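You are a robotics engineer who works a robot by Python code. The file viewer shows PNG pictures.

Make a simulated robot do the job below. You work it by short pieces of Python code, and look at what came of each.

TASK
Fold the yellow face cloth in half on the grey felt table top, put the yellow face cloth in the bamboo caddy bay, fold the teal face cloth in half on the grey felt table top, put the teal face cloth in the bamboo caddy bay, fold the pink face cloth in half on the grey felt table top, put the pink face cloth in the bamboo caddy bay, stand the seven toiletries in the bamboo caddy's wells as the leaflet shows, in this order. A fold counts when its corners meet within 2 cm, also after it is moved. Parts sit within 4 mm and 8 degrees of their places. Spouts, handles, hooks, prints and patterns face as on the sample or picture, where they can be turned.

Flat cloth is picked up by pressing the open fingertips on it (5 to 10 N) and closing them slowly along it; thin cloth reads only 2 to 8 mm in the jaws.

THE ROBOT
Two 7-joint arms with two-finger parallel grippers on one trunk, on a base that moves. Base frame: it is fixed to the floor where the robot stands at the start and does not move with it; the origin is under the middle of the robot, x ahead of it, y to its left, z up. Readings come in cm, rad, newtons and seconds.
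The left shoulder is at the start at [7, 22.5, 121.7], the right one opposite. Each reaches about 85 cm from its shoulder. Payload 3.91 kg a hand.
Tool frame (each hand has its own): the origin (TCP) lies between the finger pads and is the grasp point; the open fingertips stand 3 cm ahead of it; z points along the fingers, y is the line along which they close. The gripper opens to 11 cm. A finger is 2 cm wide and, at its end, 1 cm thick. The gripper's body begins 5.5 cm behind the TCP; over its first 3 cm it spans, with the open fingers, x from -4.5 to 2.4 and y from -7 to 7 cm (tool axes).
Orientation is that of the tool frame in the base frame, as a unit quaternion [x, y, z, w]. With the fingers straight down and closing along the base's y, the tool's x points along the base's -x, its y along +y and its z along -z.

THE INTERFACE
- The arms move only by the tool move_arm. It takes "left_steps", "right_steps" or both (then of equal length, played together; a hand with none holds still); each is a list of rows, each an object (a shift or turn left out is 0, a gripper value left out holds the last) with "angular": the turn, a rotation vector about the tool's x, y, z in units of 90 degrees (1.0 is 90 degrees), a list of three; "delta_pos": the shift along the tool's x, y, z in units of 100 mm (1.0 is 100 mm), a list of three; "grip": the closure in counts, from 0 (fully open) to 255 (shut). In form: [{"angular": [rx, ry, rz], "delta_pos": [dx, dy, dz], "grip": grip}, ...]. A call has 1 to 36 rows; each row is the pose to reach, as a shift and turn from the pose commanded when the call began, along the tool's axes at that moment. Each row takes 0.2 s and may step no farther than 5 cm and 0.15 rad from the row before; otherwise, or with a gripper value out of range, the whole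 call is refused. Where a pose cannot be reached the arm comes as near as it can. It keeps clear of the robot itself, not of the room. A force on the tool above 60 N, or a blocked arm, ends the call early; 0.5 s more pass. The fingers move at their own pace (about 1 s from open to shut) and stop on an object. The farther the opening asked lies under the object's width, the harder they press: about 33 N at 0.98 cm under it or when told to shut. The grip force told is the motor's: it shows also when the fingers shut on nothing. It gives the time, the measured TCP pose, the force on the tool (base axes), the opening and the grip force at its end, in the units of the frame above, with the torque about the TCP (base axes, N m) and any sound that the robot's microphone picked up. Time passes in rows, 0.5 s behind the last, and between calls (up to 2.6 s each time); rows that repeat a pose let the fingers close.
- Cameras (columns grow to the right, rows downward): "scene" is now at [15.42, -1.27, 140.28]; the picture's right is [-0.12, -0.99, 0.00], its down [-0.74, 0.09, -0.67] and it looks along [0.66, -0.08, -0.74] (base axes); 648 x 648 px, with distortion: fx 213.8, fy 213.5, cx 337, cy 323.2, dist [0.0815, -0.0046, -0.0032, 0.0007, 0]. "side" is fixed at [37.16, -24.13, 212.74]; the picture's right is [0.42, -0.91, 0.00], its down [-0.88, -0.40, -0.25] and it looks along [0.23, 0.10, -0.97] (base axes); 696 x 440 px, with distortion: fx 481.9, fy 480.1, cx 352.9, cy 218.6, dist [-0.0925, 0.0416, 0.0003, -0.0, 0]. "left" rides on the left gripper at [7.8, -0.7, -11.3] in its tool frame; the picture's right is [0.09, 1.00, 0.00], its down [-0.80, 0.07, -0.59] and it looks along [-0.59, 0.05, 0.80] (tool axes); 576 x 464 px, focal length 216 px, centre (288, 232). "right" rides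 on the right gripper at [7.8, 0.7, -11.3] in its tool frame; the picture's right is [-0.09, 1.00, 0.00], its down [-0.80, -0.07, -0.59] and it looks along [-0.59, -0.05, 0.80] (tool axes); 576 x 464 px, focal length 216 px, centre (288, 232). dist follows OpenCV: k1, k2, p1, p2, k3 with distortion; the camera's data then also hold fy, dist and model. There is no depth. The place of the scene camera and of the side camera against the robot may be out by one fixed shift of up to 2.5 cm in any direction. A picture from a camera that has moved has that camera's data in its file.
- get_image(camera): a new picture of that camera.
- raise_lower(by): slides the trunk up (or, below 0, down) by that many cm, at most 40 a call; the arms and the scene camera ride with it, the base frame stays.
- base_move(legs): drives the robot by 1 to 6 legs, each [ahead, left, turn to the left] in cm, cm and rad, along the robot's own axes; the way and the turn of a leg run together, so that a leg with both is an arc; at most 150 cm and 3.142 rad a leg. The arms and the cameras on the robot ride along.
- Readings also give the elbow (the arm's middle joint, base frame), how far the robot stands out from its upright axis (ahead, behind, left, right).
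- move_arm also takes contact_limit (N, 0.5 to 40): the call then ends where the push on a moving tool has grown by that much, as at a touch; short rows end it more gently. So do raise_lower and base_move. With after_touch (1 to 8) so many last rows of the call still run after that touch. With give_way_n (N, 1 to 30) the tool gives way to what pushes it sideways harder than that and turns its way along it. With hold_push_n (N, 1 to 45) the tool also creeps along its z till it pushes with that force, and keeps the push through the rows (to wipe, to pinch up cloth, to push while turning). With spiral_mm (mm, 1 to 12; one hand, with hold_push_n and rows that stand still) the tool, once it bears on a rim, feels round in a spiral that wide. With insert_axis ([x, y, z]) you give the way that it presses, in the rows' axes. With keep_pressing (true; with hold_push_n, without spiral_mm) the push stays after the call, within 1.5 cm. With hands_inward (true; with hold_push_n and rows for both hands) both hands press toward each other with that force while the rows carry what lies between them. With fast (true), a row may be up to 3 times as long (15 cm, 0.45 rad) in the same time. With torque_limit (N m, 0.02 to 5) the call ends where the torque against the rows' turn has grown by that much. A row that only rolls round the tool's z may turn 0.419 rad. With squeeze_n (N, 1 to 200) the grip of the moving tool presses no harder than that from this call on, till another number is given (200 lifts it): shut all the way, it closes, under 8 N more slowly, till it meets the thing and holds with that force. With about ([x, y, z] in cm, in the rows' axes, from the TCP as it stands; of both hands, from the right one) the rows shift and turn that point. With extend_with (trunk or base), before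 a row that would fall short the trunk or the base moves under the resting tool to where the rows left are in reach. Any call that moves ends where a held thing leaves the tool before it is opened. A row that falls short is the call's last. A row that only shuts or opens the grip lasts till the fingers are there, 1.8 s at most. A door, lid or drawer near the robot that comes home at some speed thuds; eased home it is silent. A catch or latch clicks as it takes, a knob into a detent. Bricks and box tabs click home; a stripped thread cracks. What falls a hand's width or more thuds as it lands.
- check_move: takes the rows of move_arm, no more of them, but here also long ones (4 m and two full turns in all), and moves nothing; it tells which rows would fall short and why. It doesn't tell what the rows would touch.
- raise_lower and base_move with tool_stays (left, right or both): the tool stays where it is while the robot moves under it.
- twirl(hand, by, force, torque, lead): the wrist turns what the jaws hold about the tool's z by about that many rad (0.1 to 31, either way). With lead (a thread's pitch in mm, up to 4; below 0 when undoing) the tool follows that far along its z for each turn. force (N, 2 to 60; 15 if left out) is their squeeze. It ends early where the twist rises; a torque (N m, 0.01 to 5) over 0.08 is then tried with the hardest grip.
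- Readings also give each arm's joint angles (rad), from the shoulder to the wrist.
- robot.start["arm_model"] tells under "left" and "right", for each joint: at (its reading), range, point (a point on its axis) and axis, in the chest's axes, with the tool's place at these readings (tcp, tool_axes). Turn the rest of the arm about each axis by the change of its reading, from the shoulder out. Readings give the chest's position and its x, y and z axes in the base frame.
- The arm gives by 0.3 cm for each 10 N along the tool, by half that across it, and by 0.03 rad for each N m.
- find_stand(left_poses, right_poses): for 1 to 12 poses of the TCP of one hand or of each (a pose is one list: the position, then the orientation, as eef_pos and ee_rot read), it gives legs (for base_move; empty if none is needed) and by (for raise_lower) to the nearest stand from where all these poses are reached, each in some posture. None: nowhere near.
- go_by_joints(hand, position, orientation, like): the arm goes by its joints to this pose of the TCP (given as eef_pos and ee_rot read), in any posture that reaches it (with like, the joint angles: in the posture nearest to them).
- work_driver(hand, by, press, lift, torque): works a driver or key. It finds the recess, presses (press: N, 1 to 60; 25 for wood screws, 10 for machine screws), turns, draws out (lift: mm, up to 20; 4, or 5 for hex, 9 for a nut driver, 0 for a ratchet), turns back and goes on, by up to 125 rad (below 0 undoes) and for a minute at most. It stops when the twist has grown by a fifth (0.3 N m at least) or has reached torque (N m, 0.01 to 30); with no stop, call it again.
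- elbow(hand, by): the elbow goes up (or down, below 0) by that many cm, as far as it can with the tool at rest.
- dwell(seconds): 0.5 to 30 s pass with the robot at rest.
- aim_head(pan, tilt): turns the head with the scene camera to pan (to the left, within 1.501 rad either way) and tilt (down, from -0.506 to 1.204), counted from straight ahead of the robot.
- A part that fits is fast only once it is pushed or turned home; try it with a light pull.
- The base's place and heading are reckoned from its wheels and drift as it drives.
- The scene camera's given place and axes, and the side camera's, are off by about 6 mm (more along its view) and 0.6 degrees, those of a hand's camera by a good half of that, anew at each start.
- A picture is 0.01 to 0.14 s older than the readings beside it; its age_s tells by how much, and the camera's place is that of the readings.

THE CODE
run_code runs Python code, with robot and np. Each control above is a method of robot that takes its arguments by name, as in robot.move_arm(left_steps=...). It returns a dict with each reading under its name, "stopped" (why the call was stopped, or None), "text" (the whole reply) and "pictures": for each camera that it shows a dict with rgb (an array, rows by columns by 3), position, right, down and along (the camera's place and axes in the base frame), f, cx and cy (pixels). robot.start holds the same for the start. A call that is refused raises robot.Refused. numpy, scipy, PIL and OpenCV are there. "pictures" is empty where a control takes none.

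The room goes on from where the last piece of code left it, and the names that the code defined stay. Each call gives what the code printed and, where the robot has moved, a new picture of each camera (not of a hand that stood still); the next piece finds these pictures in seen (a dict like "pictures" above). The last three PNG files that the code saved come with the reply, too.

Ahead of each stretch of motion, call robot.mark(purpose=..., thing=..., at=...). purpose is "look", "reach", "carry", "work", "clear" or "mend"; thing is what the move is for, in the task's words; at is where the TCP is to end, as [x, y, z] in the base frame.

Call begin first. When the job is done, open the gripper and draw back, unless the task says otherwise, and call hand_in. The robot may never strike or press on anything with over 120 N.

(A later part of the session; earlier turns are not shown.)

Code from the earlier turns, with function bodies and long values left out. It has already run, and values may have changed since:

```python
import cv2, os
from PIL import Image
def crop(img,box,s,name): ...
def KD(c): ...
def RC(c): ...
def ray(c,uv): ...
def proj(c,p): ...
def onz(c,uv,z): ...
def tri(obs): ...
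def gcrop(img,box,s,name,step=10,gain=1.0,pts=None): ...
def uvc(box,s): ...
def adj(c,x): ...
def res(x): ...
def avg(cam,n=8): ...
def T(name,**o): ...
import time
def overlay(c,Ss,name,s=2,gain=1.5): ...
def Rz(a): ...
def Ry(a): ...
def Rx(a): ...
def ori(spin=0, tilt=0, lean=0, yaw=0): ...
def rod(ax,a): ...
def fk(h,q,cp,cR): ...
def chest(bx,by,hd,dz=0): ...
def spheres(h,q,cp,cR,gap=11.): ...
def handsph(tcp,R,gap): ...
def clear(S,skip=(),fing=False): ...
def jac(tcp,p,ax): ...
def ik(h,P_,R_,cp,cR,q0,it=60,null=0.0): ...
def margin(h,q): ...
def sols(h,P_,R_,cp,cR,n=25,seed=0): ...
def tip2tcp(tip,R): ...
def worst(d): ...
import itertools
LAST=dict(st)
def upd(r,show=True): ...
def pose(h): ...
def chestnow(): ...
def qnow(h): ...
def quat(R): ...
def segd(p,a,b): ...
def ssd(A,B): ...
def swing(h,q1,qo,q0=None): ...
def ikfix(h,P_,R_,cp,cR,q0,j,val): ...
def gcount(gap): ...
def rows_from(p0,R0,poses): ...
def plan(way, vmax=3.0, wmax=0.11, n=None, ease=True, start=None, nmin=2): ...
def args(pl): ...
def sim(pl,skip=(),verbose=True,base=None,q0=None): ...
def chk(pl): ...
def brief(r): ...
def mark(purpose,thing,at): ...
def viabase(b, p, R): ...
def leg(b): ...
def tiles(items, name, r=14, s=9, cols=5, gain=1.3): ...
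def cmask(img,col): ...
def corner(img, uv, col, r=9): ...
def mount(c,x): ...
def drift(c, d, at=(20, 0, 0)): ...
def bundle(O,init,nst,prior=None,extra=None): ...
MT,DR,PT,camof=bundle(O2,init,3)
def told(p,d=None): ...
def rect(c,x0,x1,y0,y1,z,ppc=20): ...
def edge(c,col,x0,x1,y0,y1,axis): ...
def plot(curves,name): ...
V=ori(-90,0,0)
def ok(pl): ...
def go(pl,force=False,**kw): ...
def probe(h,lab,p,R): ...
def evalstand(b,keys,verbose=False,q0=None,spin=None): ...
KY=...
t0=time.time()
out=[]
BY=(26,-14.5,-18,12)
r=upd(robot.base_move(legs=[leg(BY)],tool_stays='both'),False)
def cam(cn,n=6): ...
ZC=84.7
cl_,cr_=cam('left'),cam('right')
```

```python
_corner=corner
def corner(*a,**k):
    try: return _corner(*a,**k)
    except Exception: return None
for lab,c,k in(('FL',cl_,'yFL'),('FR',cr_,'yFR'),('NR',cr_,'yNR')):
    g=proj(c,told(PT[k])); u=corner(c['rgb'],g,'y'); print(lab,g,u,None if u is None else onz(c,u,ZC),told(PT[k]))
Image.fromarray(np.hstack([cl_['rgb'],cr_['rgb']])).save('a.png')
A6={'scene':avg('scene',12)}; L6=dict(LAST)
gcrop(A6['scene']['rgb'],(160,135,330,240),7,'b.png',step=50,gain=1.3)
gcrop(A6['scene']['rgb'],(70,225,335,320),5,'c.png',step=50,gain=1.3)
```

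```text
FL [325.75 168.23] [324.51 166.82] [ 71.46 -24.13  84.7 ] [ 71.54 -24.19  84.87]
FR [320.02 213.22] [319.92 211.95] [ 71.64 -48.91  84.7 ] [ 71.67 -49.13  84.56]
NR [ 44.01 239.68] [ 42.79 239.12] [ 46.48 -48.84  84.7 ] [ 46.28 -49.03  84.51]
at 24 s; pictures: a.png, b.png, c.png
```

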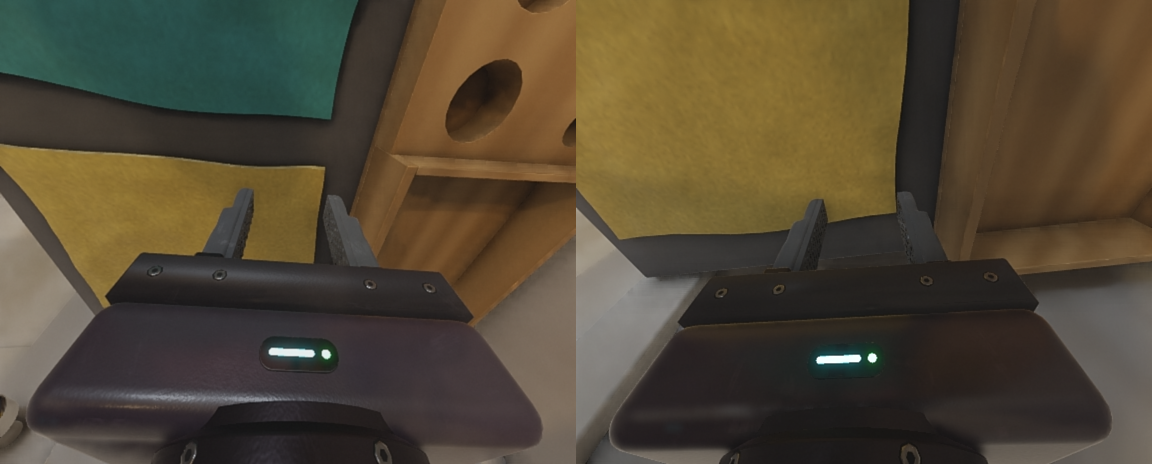

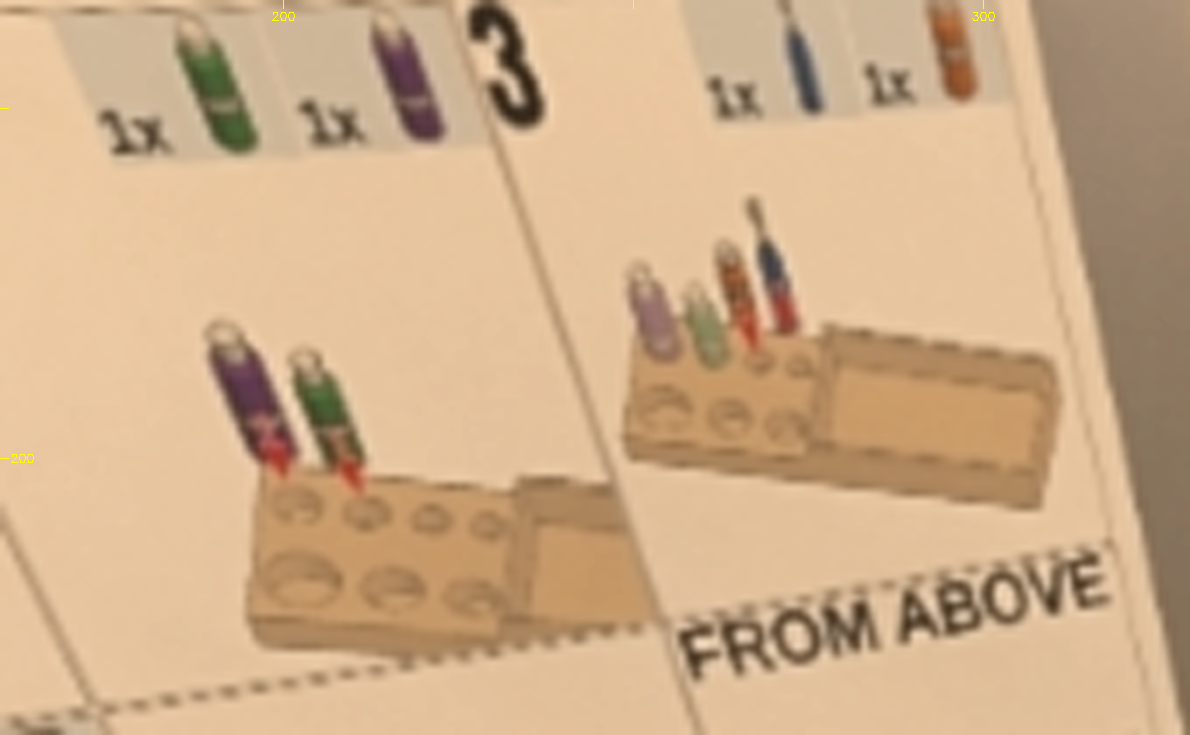

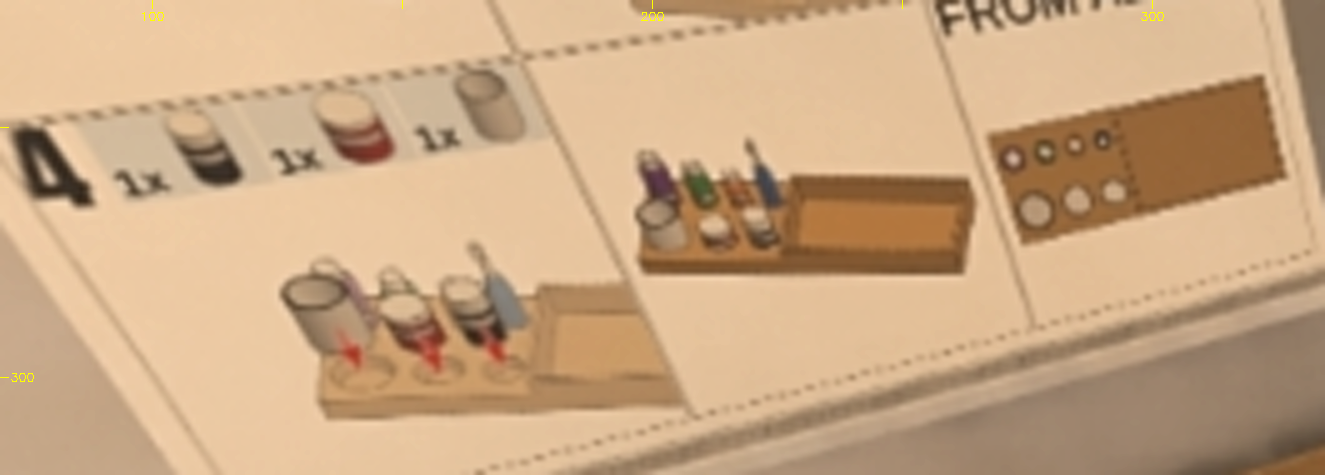

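```python
way={'left':[(tip2tcp([68.55,-25.6,85.1],V),V,5.55)],'right':[(tip2tcp([68.6,-47.4,85.1],V),V,5.55)]}
pl=plan(way,vmax=1.5); sim(pl)
mark('reach','yellow face cloth',way['right'][0][0]); r=go(pl)
if r and not r['stopped']:
    still=[dict() for _ in range(6)]
    r=upd(robot.move_arm(left_steps=still,right_steps=still,hold_push_n=7),False); brief(r)
```

```text
left 5 rows; ik err 0.0 margin 0.26 q [ 0.12 -0.05 -0.53  1.59  0.12 -1.72 -0.84] [('f:bayN', 2.8), ('f:bayL', 3.4), ('f:block', 3.6), ('bayN', 4.3)]
right 5 rows; ik err 0.0 margin 0.29 q [ 0.19 -0.03 -0.06  1.52 -0.12 -1.71  1.44] [('f:bayN', 2.7), ('switch', 3.8), ('bayN', 4.3), ('bayR', 4.8)]
arms apart 6.3
t 25.8 stopped: None
  left tcp [ 68.53 -25.63  88.1 ] tip [ 68.53 -25.64  85.1 ] F [-1.   0.5  1. ] gap 5.51 gf 0.1 q [ 0.11 -0.05 -0.52  1.59  0.07 -1.71 -0.81] elb [43.7, 0.9, 104.0]
  right tcp [ 68.59 -47.42  88.1 ] tip [ 68.6  -47.42  85.1 ] F [ 0.1  1.5 -0.7] gap 5.54 gf 0.0 q [ 0.18 -0.03 -0.04  1.52 -0.2  -1.7   1.5 ] elb [33.3, -39.2, 104.4]
  > left joints allow a turn about the tool's z of: [1.745, -0.349]
  > right joints allow a turn about the tool's z of: [2.793, -1.396]
t 27.4 stopped: None
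  left tcp [ 68.51 -25.58  87.39] tip [ 68.51 -25.59  84.39] F [-0.6  1.7  3.6] gap 5.54 gf 0.0 q [ 0.11 -0.05 -0.52  1.57  0.07 -1.69 -0.81] elb [43.7, 0.8, 104.0]
  right tcp [ 68.62 -47.39  87.24] tip [ 68.63 -47.4   84.24] F [0.4 0.2 7.3] gap 5.54 gf 0.1 q [ 0.18 -0.03 -0.05  1.5  -0.2  -1.68  1.5 ] elb [33.3, -39.4, 104.4]
  > left joints allow a turn about the tool's z of: [1.92, -0.349]
  > right joints allow a turn about the tool's z of: [2.793, -1.571]
at 27 s; pictures: scene, right, left, side
```

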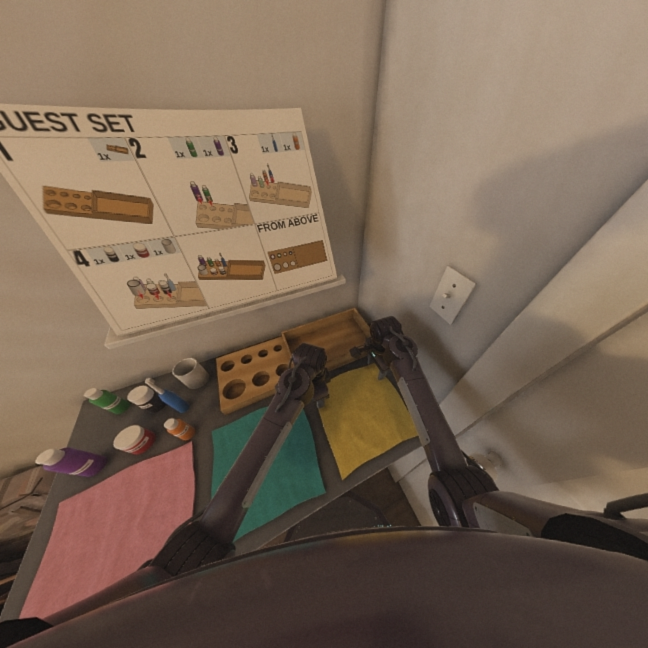

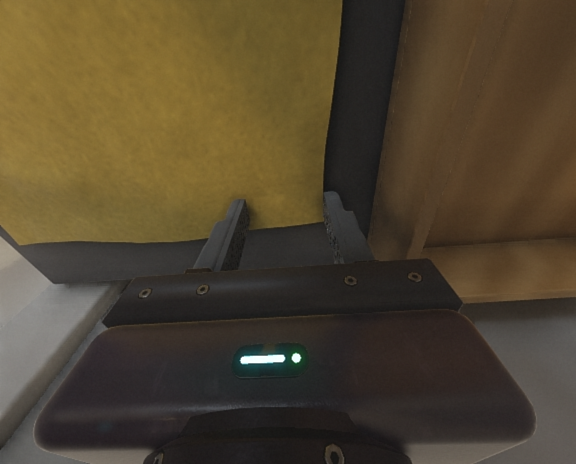

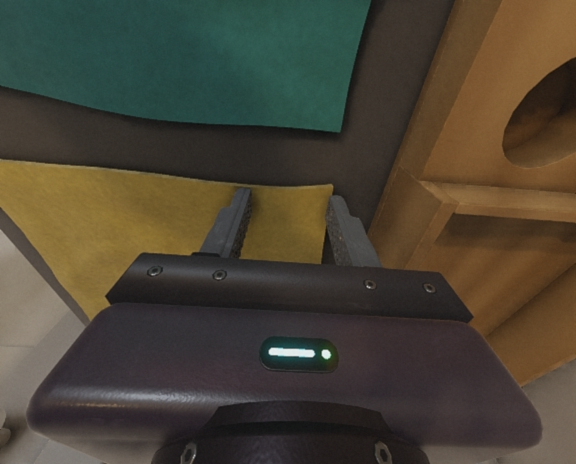

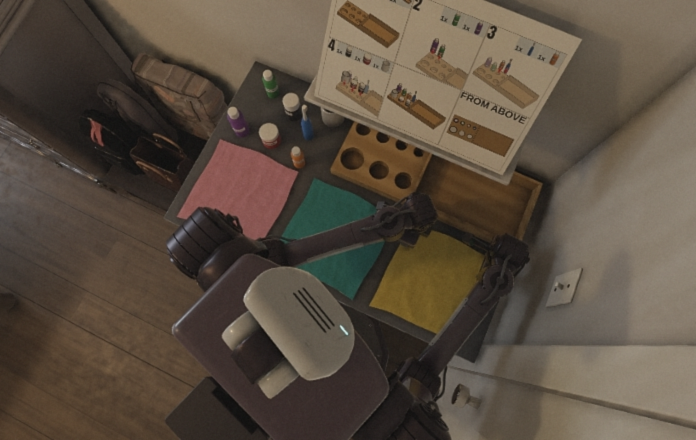

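```python
mark('reach','yellow face cloth',pose('right')[0])
rows=[dict(),dict(),dict()]+[dict(grip=gcount(g)) for g in np.linspace(5.1,3.0,6)]
r=upd(robot.move_arm(left_steps=rows,right_steps=rows,hold_push_n=7),False); brief(r)
def hands(box=(150,100,430,290),s=2.4,gain=1.4,name='a.png',n=3):
    ims=[]
    for cn in('left','right'):
        im=avg(cn,n)['rgb'][box[1]:box[3],box[0]:box[2]]; ims.append(np.clip(cv2.resize(im,None,fx=s,fy=s,interpolation=cv2.INTER_CUBIC)*float(gain),0,255).astype(np.uint8))
    Image.fromarray(np.hstack(ims)).save(name)
hands()
```

```text
t 30.1 stopped: None
  left tcp [ 68.49 -25.63  87.33] tip [ 68.49 -25.64  84.33] F [-3.8  0.9  7.7] gap 3.09 gf 0.9 q [ 0.11 -0.06 -0.51  1.56  0.07 -1.69 -0.81] elb [43.7, 0.7, 104.0]
  right tcp [ 68.56 -47.39  87.24] tip [ 68.54 -47.39  84.24] F [-1.3  2.7  5.7] gap 3.09 gf 1.8 q [ 0.19 -0.03 -0.05  1.48 -0.19 -1.68  1.5 ] elb [33.5, -39.4, 104.5]
  > left joints allow a turn about the tool's z of: [2.094, -0.349]
  > right joints allow a turn about the tool's z of: [2.793, -1.571]
at 30 s; pictures: scene, right, left, side, a.png
```

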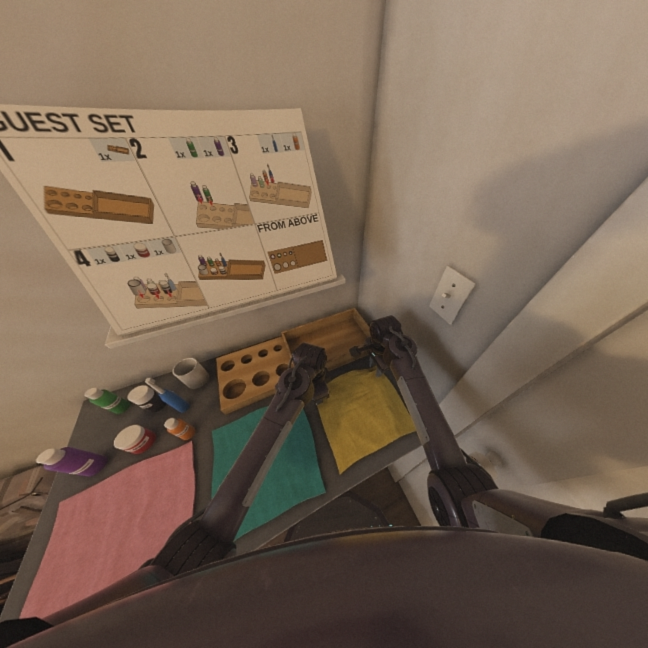

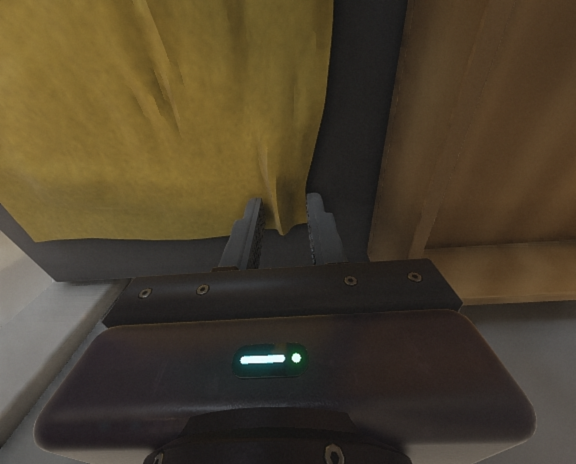

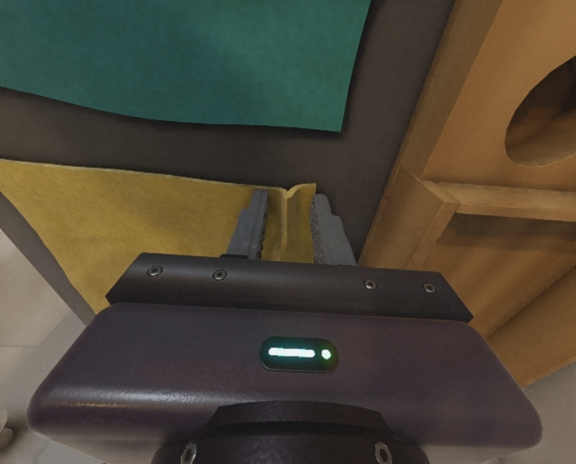

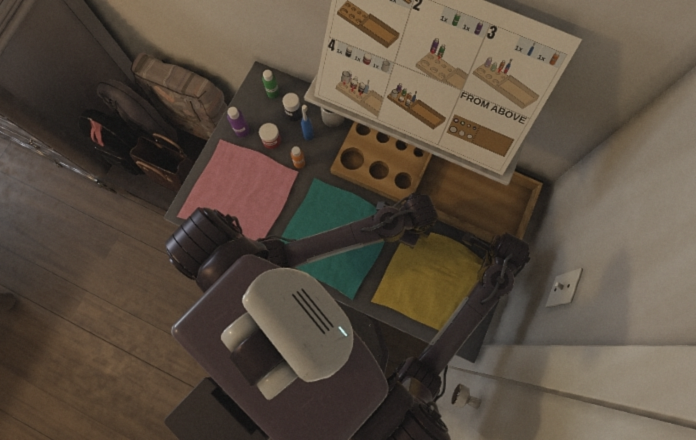

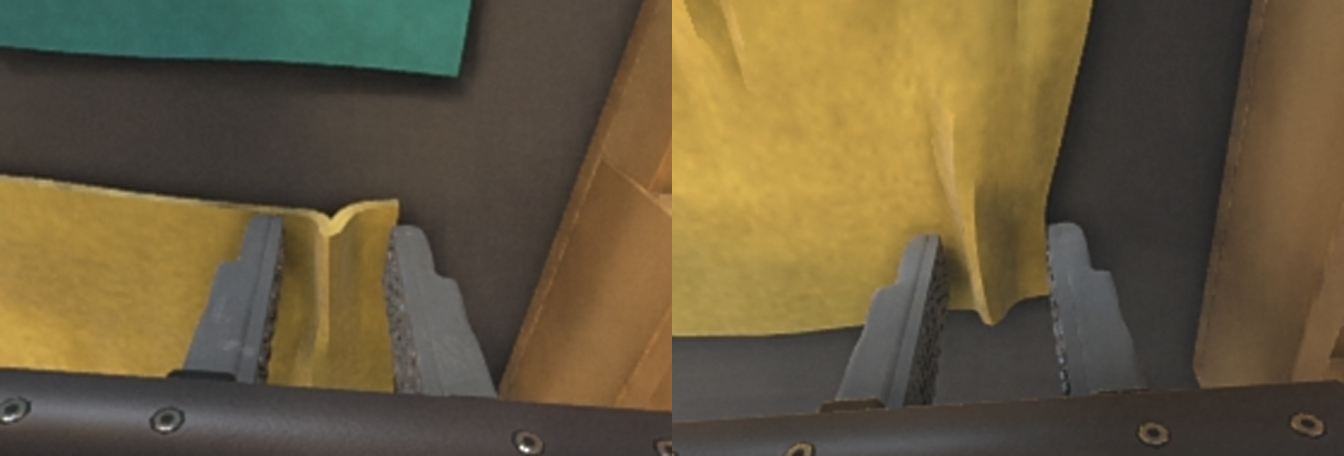

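```python
rows=[dict(grip=gcount(g)) for g in (2.6,2.2,1.8,1.4,0,0)]
r=upd(robot.move_arm(left_steps=rows,right_steps=rows,hold_push_n=7),False); brief(r)
hands()
```

```text
t 37.1 stopped: None
  left tcp [ 68.46 -25.63  87.35] tip [ 68.46 -25.64  84.35] F [-0.7  0.4  7. ] gap 0.73 gf 4.8 q [ 0.11 -0.06 -0.52  1.56  0.07 -1.69 -0.81] elb [43.7, 0.7, 104.0]
  right tcp [ 68.54 -47.39  87.24] tip [ 68.52 -47.39  84.24] F [-3.4  1.5  7.2] gap 0.75 gf 5.3 q [ 0.19 -0.03 -0.05  1.48 -0.19 -1.68  1.5 ] elb [33.5, -39.4, 104.5]
  > left joints allow a turn about the tool's z of: [2.094, -0.349]
  > right joints allow a turn about the tool's z of: [2.793, -1.571]
at 37 s; pictures: scene, right, left, side, a.png
```

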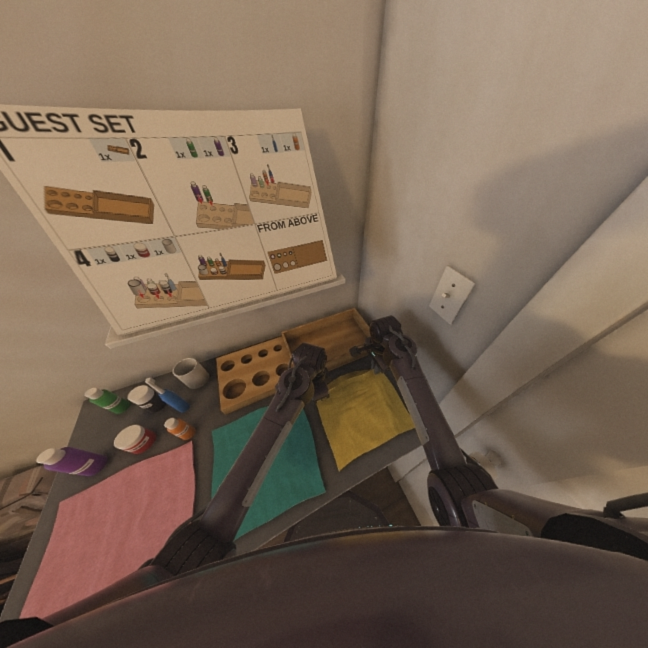

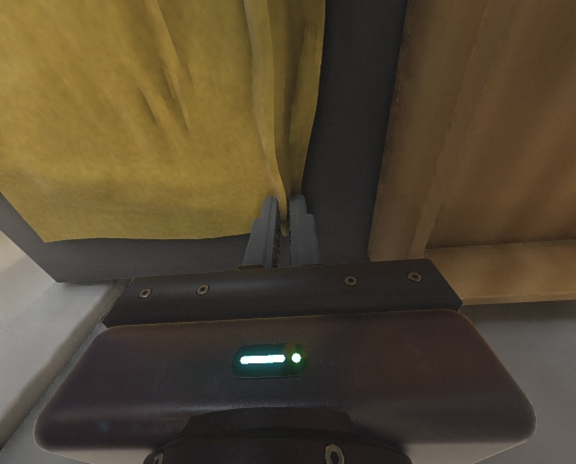

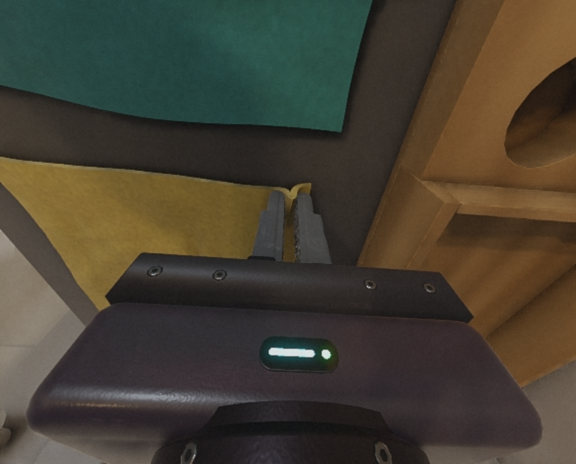

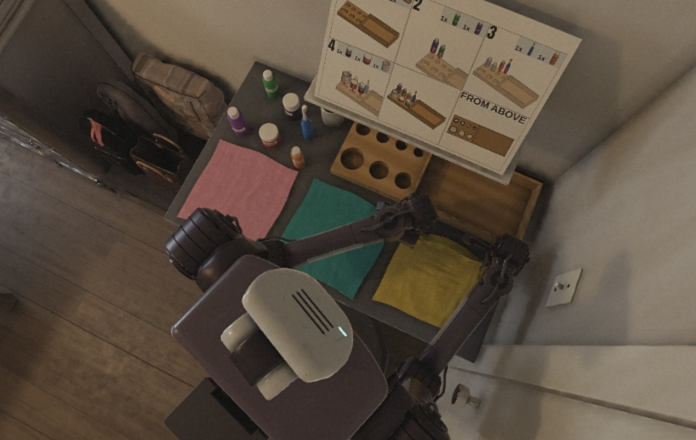

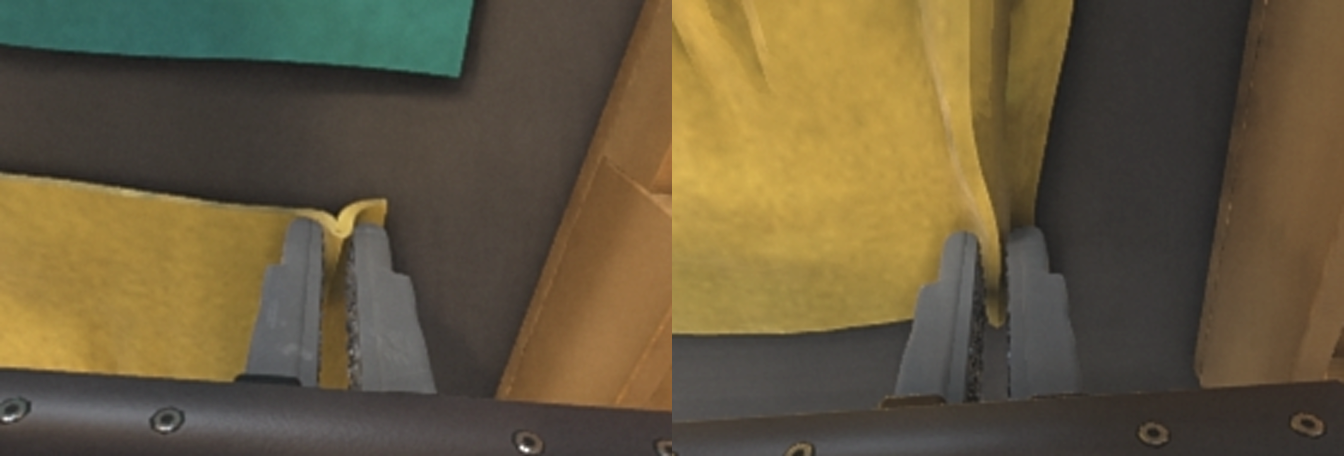

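```python
cs=cam('side'); cr_=cam('right'); csc=cam('scene')
u=corner(cs['rgb'],(372,301),'y',8); print('NL side',u,told(onz(cs,u,ZC)))
u=corner(csc['rgb'],(338,470),'y',8); print('NL scene',u,onz(csc,u,ZC))
u=corner(cr_['rgb'],(46,241),'y'); print('NR',u,onz(cr_,u,ZC))
YL,YR=-25.6,-47.4
def both(x,z,tl,lnL=0,lnR=0,g=None,yl=None,yr=None,dxr=0):
    RL=ori(-90,tl,lnL); RR=ori(-90,tl,lnR)
    return (tip2tcp([x,YL if yl is None else yl,z],RL),RL,g),(tip2tcp([x+dxr,YR if yr is None else yr,z],RR),RR,g)
def way2(L): return {'left':[a_[0] for a_ in L],'right':[a_[1] for a_ in L]}
way=way2([both(68.0,87,2,0,1),both(66.0,90.3,6,0,3),both(62.5,92.3,12,2,5)])
pl=plan(way,vmax=1.3); sim(pl)
mark('work','yellow face cloth',way['right'][-1][0]); r=go(pl)
hands()
```

```text
NL side [371.45 299.1 ] [ 48.14 -23.93  84.7 ]
NL scene [338.75 470.73] [ 48.16 -23.77  84.7 ]
NR [ 44.   242.19] [ 48.34 -48.84  84.7 ]
left 11 rows; ik err 0.0 margin 0.2 q [ 0.1   0.19 -0.85  1.97  0.12 -1.79 -0.51] [('bayN', 4.1), ('bayL', 4.2), ('f:bayN', 5.2), ('f:bayL', 5.6)]
right 11 rows; ik err 0.0 margin 0.25 q [-0.12  0.04 -0.09  2.04 -0.05 -1.69  1.39] [('switch', 3.9), ('bayN', 3.9), ('bayR', 4.5), ('f:bayN', 5.1)]
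arms apart 6.0
t 40.6 stopped: None
  left tcp [ 61.95 -25.52  94.83] tip [ 62.57 -25.63  91.9 ] F [-0.5 -0.4 -0.6] gap 0.42 gf 32.9 q [ 0.17  0.23 -0.96  1.96  0.39 -1.78 -0.66] elb [47.1, 8.1, 104.6]
  right tcp [ 61.84 -47.25  94.81] tip [ 62.47 -47.51  91.89] F [ 0.7  2.7 -0.6] gap 0.42 gf 32.6 q [-0.13  0.01 -0.04  2.04 -0.2  -1.68  1.49] elb [23.9, -37.6, 103.6]
  > left joints allow a turn about the tool's z of: [3.142, 0.0]
  > right joints allow a turn about the tool's z of: [2.443, -1.222]
at 41 s; pictures: scene, right, left, side, a.png
```

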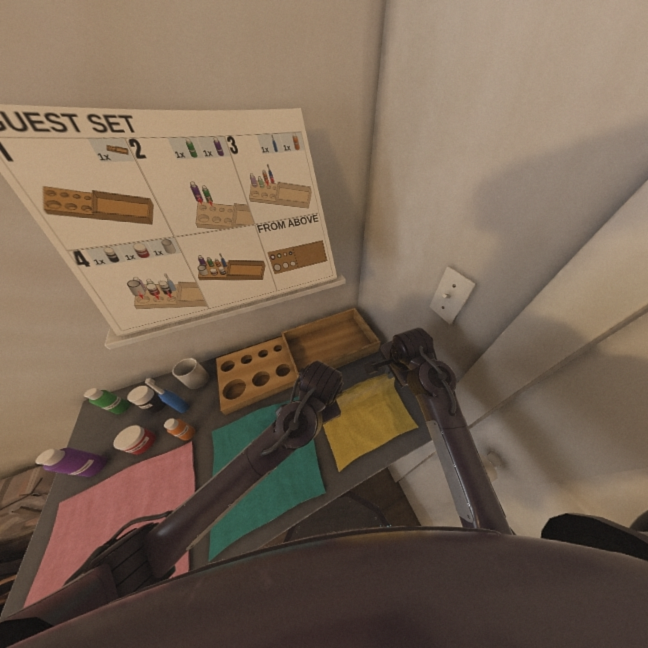

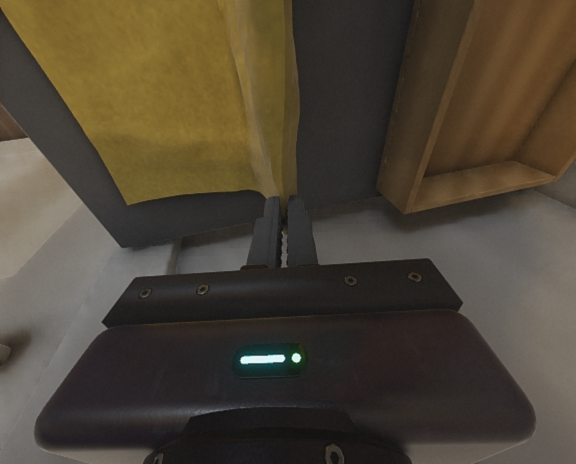

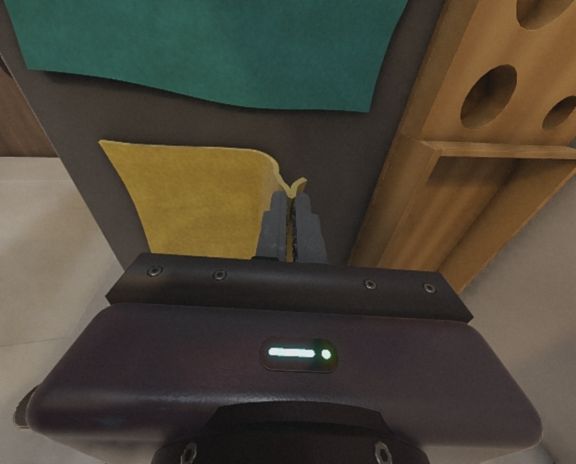

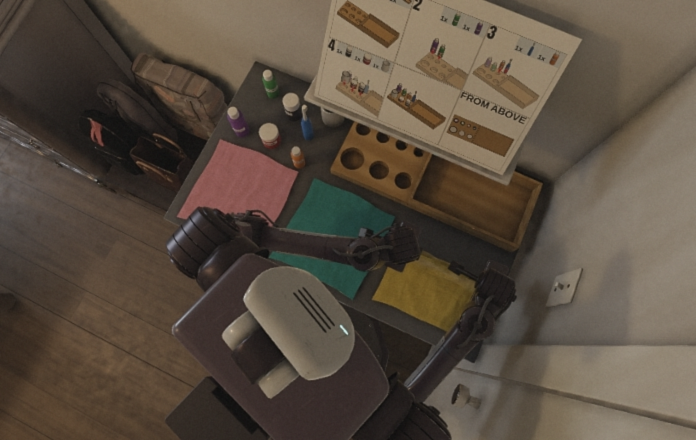

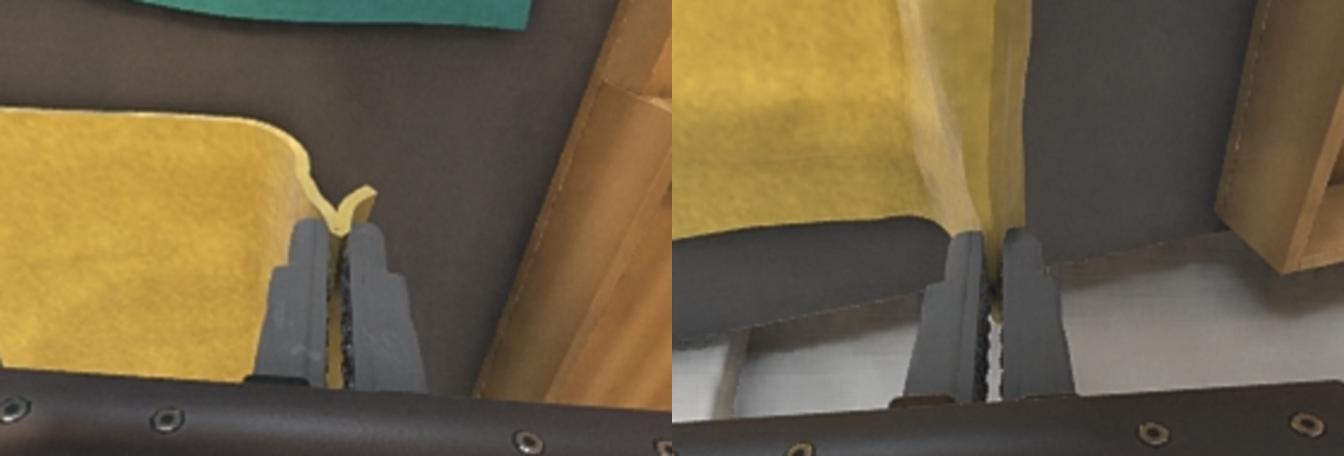

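```python
def ony(c,uv,y):
    o,d=ray(c,uv); return o+d*(y-o[1])/d[1]
cl_=cam('left'); cr_=cam('right'); cs=cam('side'); csc=cam('scene')
gcrop(cl_['rgb'],(230,130,340,220),10,'a.png',gain=1.5)
gcrop(cs['rgb'],(360,230,500,350),8,'b.png',gain=1.8)
gcrop(csc['rgb'],(310,350,440,480),8,'c.png',gain=1.6)
```

```text
at 41 s; pictures: a.png, b.png, c.png
```

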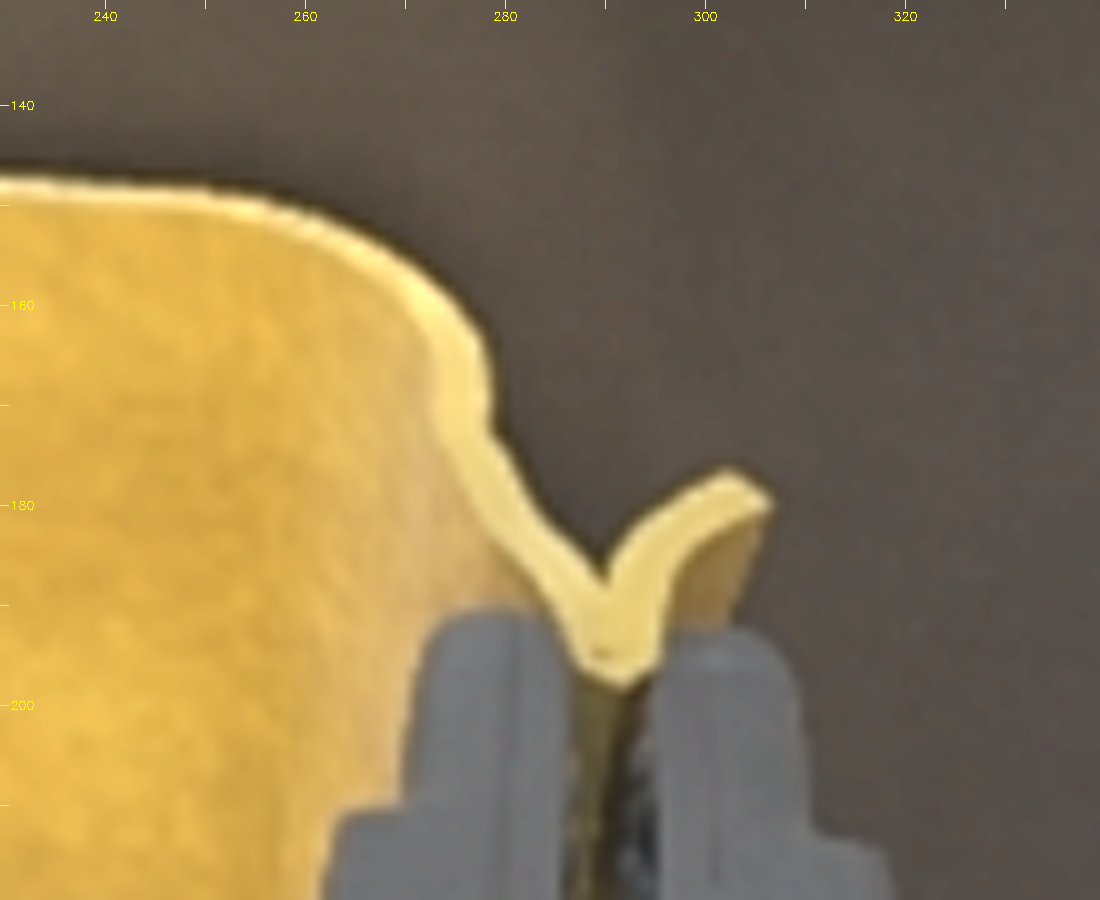

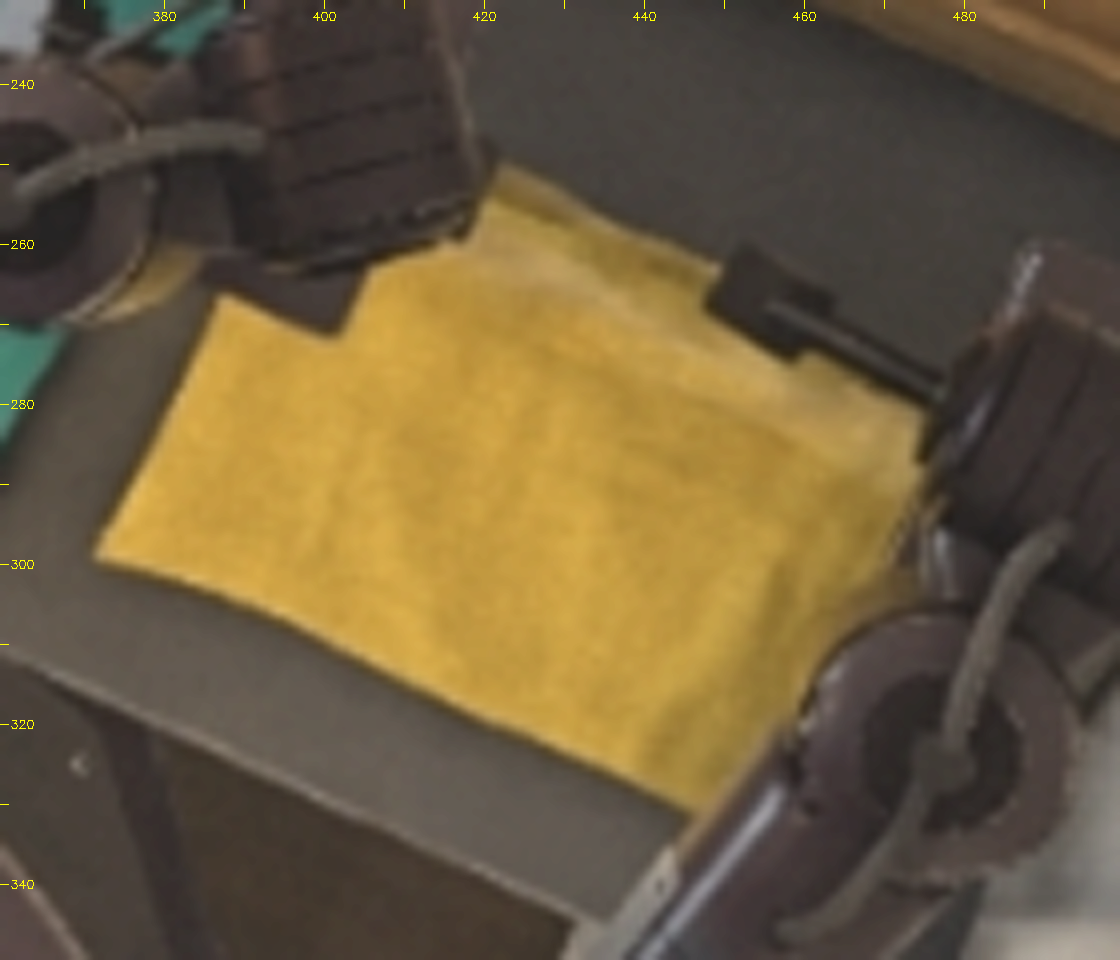

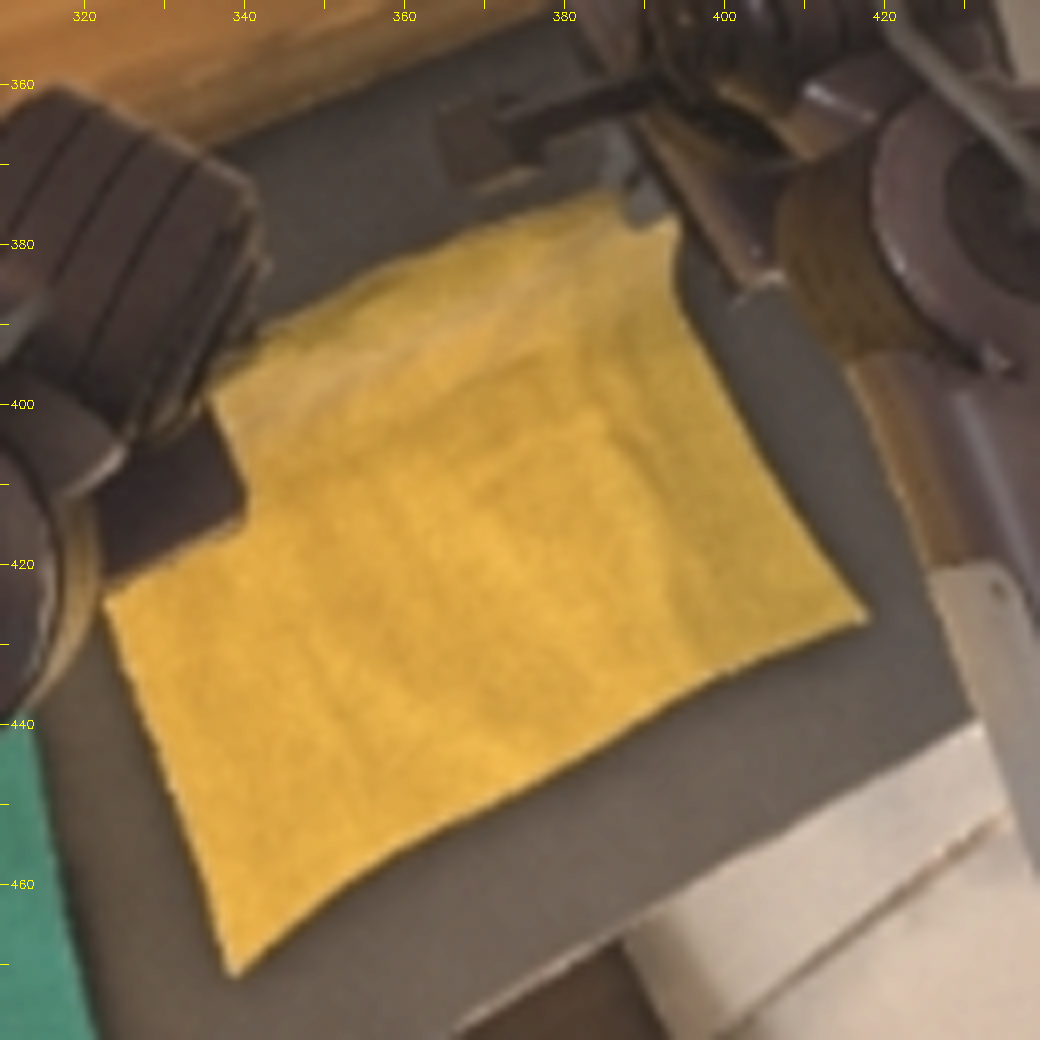

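```python
f=uvc((230,130),10)
pr=[(0,186),(200,197),(330,230),(420,290),(465,360),(465,430),(510,520),(600,650),(620,660),(640,560),(750,485)]
pp=np.array([ony(cl_,f(*x),-24.1) for x in pr]); print(pp); print(np.cumsum(np.linalg.norm(np.diff(pp,axis=0),axis=1)))
u=corner(cl_['rgb'],(98,140),'y'); print('NL',onz(cl_,u,ZC))
u=corner(cr_['rgb'],(128,205),'y'); print('NR',onz(cr_,u,ZC))
```

```text
[[ 58.34 -24.1   84.65]
 [ 60.15 -24.1   84.78]
 [ 61.28 -24.1   85.58]
 [ 61.91 -24.1   87.04]
 [ 62.06 -24.1   88.6 ]
 [ 61.84 -24.1   89.99]
 [ 61.92 -24.1   91.53]
 [ 62.19 -24.1   93.43]
 [ 62.29 -24.1   93.56]
 [ 62.74 -24.1   92.16]
 [ 63.87 -24.1   90.94]]
[ 1.81  3.2   4.79  6.35  7.75  9.3  11.22 11.39 12.86 14.52]
NL [ 47.95 -23.79  84.7 ]
NR [ 48.3  -48.84  84.7 ]
at 41 s; pictures: none, as the robot has not moved
```

```python
way=way2([both(58.5,91.2,18,3,7,yl=-25.5,dxr=.1),both(55,88.8,24,4,9,yl=-25.4,dxr=.2),both(53,86.3,28,4,10,yl=-25.35,dxr=.3)])
pl=plan(way,vmax=1.3); sim(pl)
mark('work','yellow face cloth',way['right'][-1][0]); r=go(pl)
hands(box=(180,90,400,260),s=3)
```

```text
left 12 rows; ik err 0.0 margin 0.23 q [ 0.57  0.37 -1.77  1.97  0.25 -1.68  0.24] [('table', 6.5), ('f:bayN', 12.9), ('f:bayL', 13.1), ('f:block', 13.7)]
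right 12 rows; ik err 0.0 margin 0.27 q [-0.7   0.25 -0.05  2.22 -0.07 -1.    1.53] [('knob', 3.6), ('frame', 4.7), ('switch', 5.6), ('table', 6.3)]
arms apart 5.7
NOT MOVED: left hand would fall short: row 3, 4, 5, 6, 7, 8, 9, 10, 11, 12 (row 3: the arm would meet the robot's body; short by 1.2 cm and 0.035 rad; another posture of the arm reaches the last pose; with extend_with the robot looks for a place from which the rows are in reach)
at 41 s; pictures: scene, side, a.png
```

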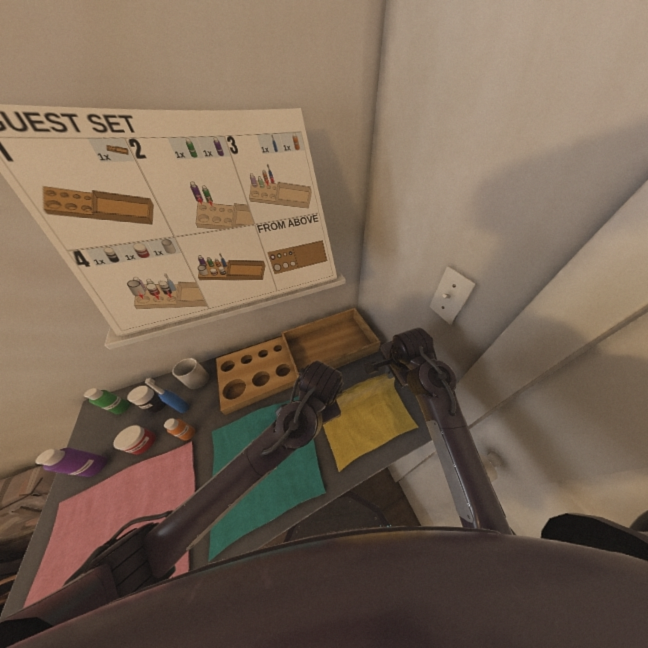

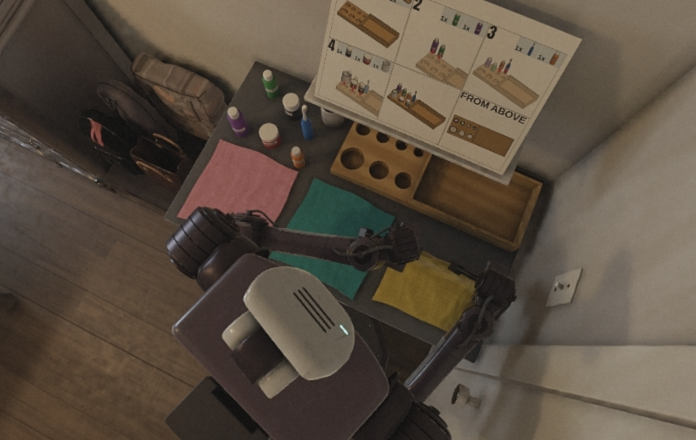

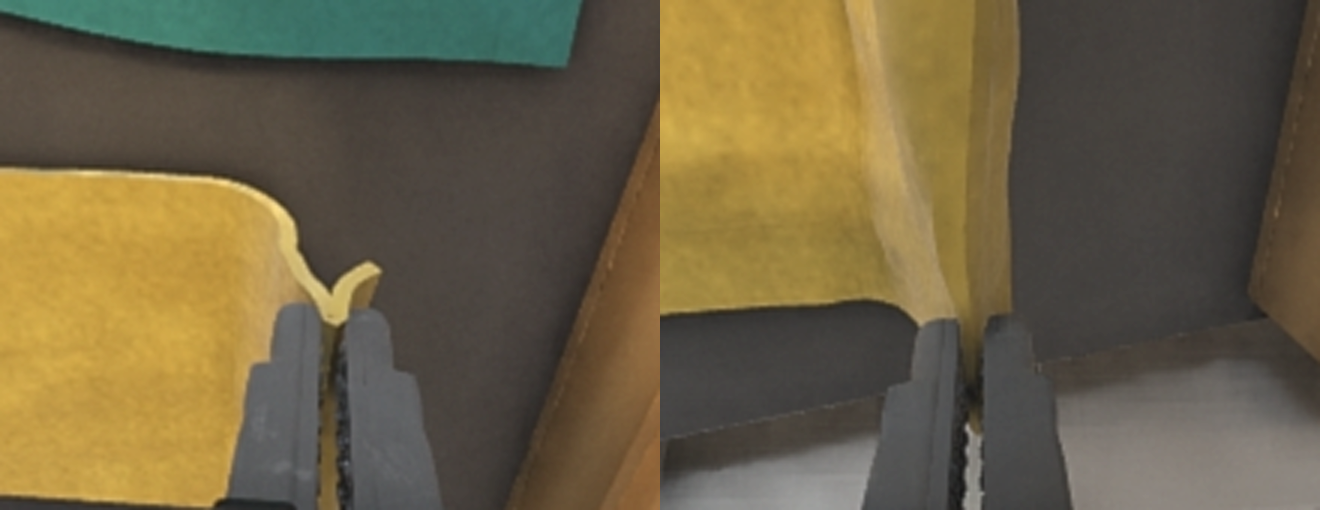

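```python
for tl,ll in((28,10),(28,16),(20,10),(20,16),(12,8)):
    way=way2([both(58.5,91,12+(tl-12)*.35,2+(ll-2)*.6,7,yl=-25.5,dxr=.1),both(55,88.7,12+(tl-12)*.75,2+(ll-2)*.9,9,yl=-25.4,dxr=.2),both(53,86.3,tl,ll,10,yl=-25.35,dxr=.3)])
    pl=plan(way,vmax=1.3); print(tl,ll); sim(pl); print(ok(pl)[1][:170])
```

```text
28 10
left 12 rows; ik err 0.0 margin 0.24 q [ 0.65  0.41 -1.89  2.01  0.39 -1.58  0.26] [('table', 6.4), ('f:bayN', 12.9), ('f:bayL', 13.1), ('f:block', 13.7)]
right 12 rows; ik err 0.0 margin 0.27 q [-0.7   0.25 -0.05  2.22 -0.07 -1.    1.53] [('knob', 3.6), ('frame', 4.7), ('switch', 5.6), ('table', 6.3)]
arms apart 6.2
every row is in reach
28 16
left 12 rows; ik err 0.0 margin 0.24 q [ 0.74  0.42 -2.04  2.04  0.59 -1.48  0.24] [('table', 6.1), ('shelf', 11.8), ('f:bayN', 12.9), ('f:bayL', 13.1)]
right 12 rows; ik err 0.0 margin 0.27 q [-0.7   0.25 -0.05  2.22 -0.07 -1.    1.53] [('knob', 3.6), ('frame', 4.7), ('switch', 5.6), ('table', 6.3)]
arms apart 6.3
every row is in reach
20 10
left 12 rows; ik err 0.0 margin 0.23 q [ 0.36  0.47 -1.56  2.04  0.41 -1.51 -0.06] [('table', 7.5), ('f:bayN', 12.9), ('f:bayL', 13.1), ('f:block', 13.7)]
right 12 rows; ik err 0.0 margin 0.29 q [-0.59  0.29 -0.09  2.21 -0.11 -1.22  1.62] [('frame', 4.8), ('knob', 4.9), ('switch', 5.6), ('wallR', 6.4)]
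arms apart 6.2
every row is in reach
20 16
left 12 rows; ik err 0.0 margin 0.24 q [ 0.32  0.52 -1.59  2.07  0.57 -1.37 -0.17] [('table', 7.3), ('f:bayN', 12.9), ('f:bayL', 13.1), ('f:block', 13.7)]
right 12 rows; ik err 0.0 margin 0.29 q [-0.59  0.29 -0.09  2.21 -0.11 -1.22  1.62] [('frame', 4.8), ('knob', 4.9), ('switch', 5.6), ('wallR', 6.4)]
arms apart 6.3
every row is in reach
12 8
left 11 rows; ik err 0.0 margin 0.23 q [ 0.07  0.39 -1.21  2.03  0.36 -1.54 -0.36] [('table', 8.7), ('f:bayN', 12.9), ('f:bayL', 13.1), ('f:block', 13.7)]
right 11 rows; ik err 0.0 margin 0.33 q [-0.48  0.26 -0.11  2.16 -0.16 -1.43  1.64] [('frame', 4.8), ('switch', 5.6), ('knob', 6.0), ('wallR', 6.4)]
arms apart 6.1
every row is in reach
at 41 s; pictures: scene, side
```

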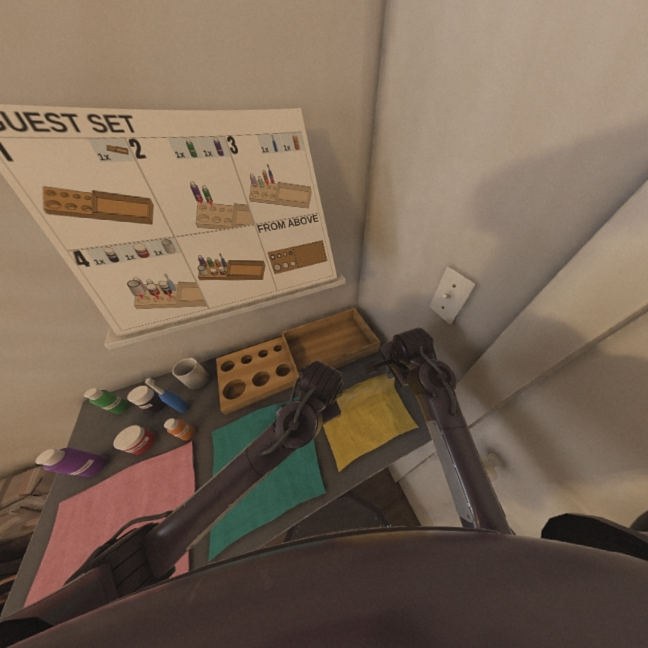

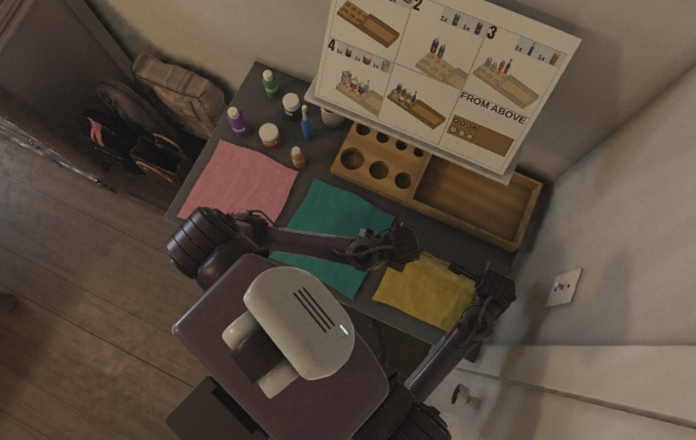

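```python
tl,ll=25,10
way=way2([both(58.5,91,12+(tl-12)*.35,2+(ll-2)*.6,7,yl=-25.5,dxr=.1),both(55,88.7,12+(tl-12)*.75,2+(ll-2)*.9,9,yl=-25.4,dxr=.2),both(53,86.3,tl,ll,10,yl=-25.35,dxr=.3)])
pl=plan(way,vmax=1.3)
mark('work','yellow face cloth',way['right'][-1][0]); r=go(pl)
hands(box=(180,90,400,260),s=3)
```

```text
t 43.5 stopped: None
  left tcp [ 51.78 -24.88  88.95] tip [ 53.06 -25.33  86.27] F [-1.7 -3.8 -1.7] gap 0.42 gf 33.4 q [ 0.57  0.43 -1.82  2.01  0.5  -1.56  0.07] elb [57.1, 10.5, 109.7]
  right tcp [ 52.08 -46.89  88.91] tip [ 53.35 -47.35  86.23] F [ 0.1  4.5 -0.3] gap 0.42 gf 32.9 q [-0.66  0.28 -0.06  2.22 -0.1  -1.08  1.58] elb [8.2, -40.7, 109.5]
  > left joints allow a turn about the tool's z of: [4.363, -3.665]
  > right joints allow a turn about the tool's z of: [0.873, -6.109]
at 43 s; pictures: scene, right, left, side, a.png
```

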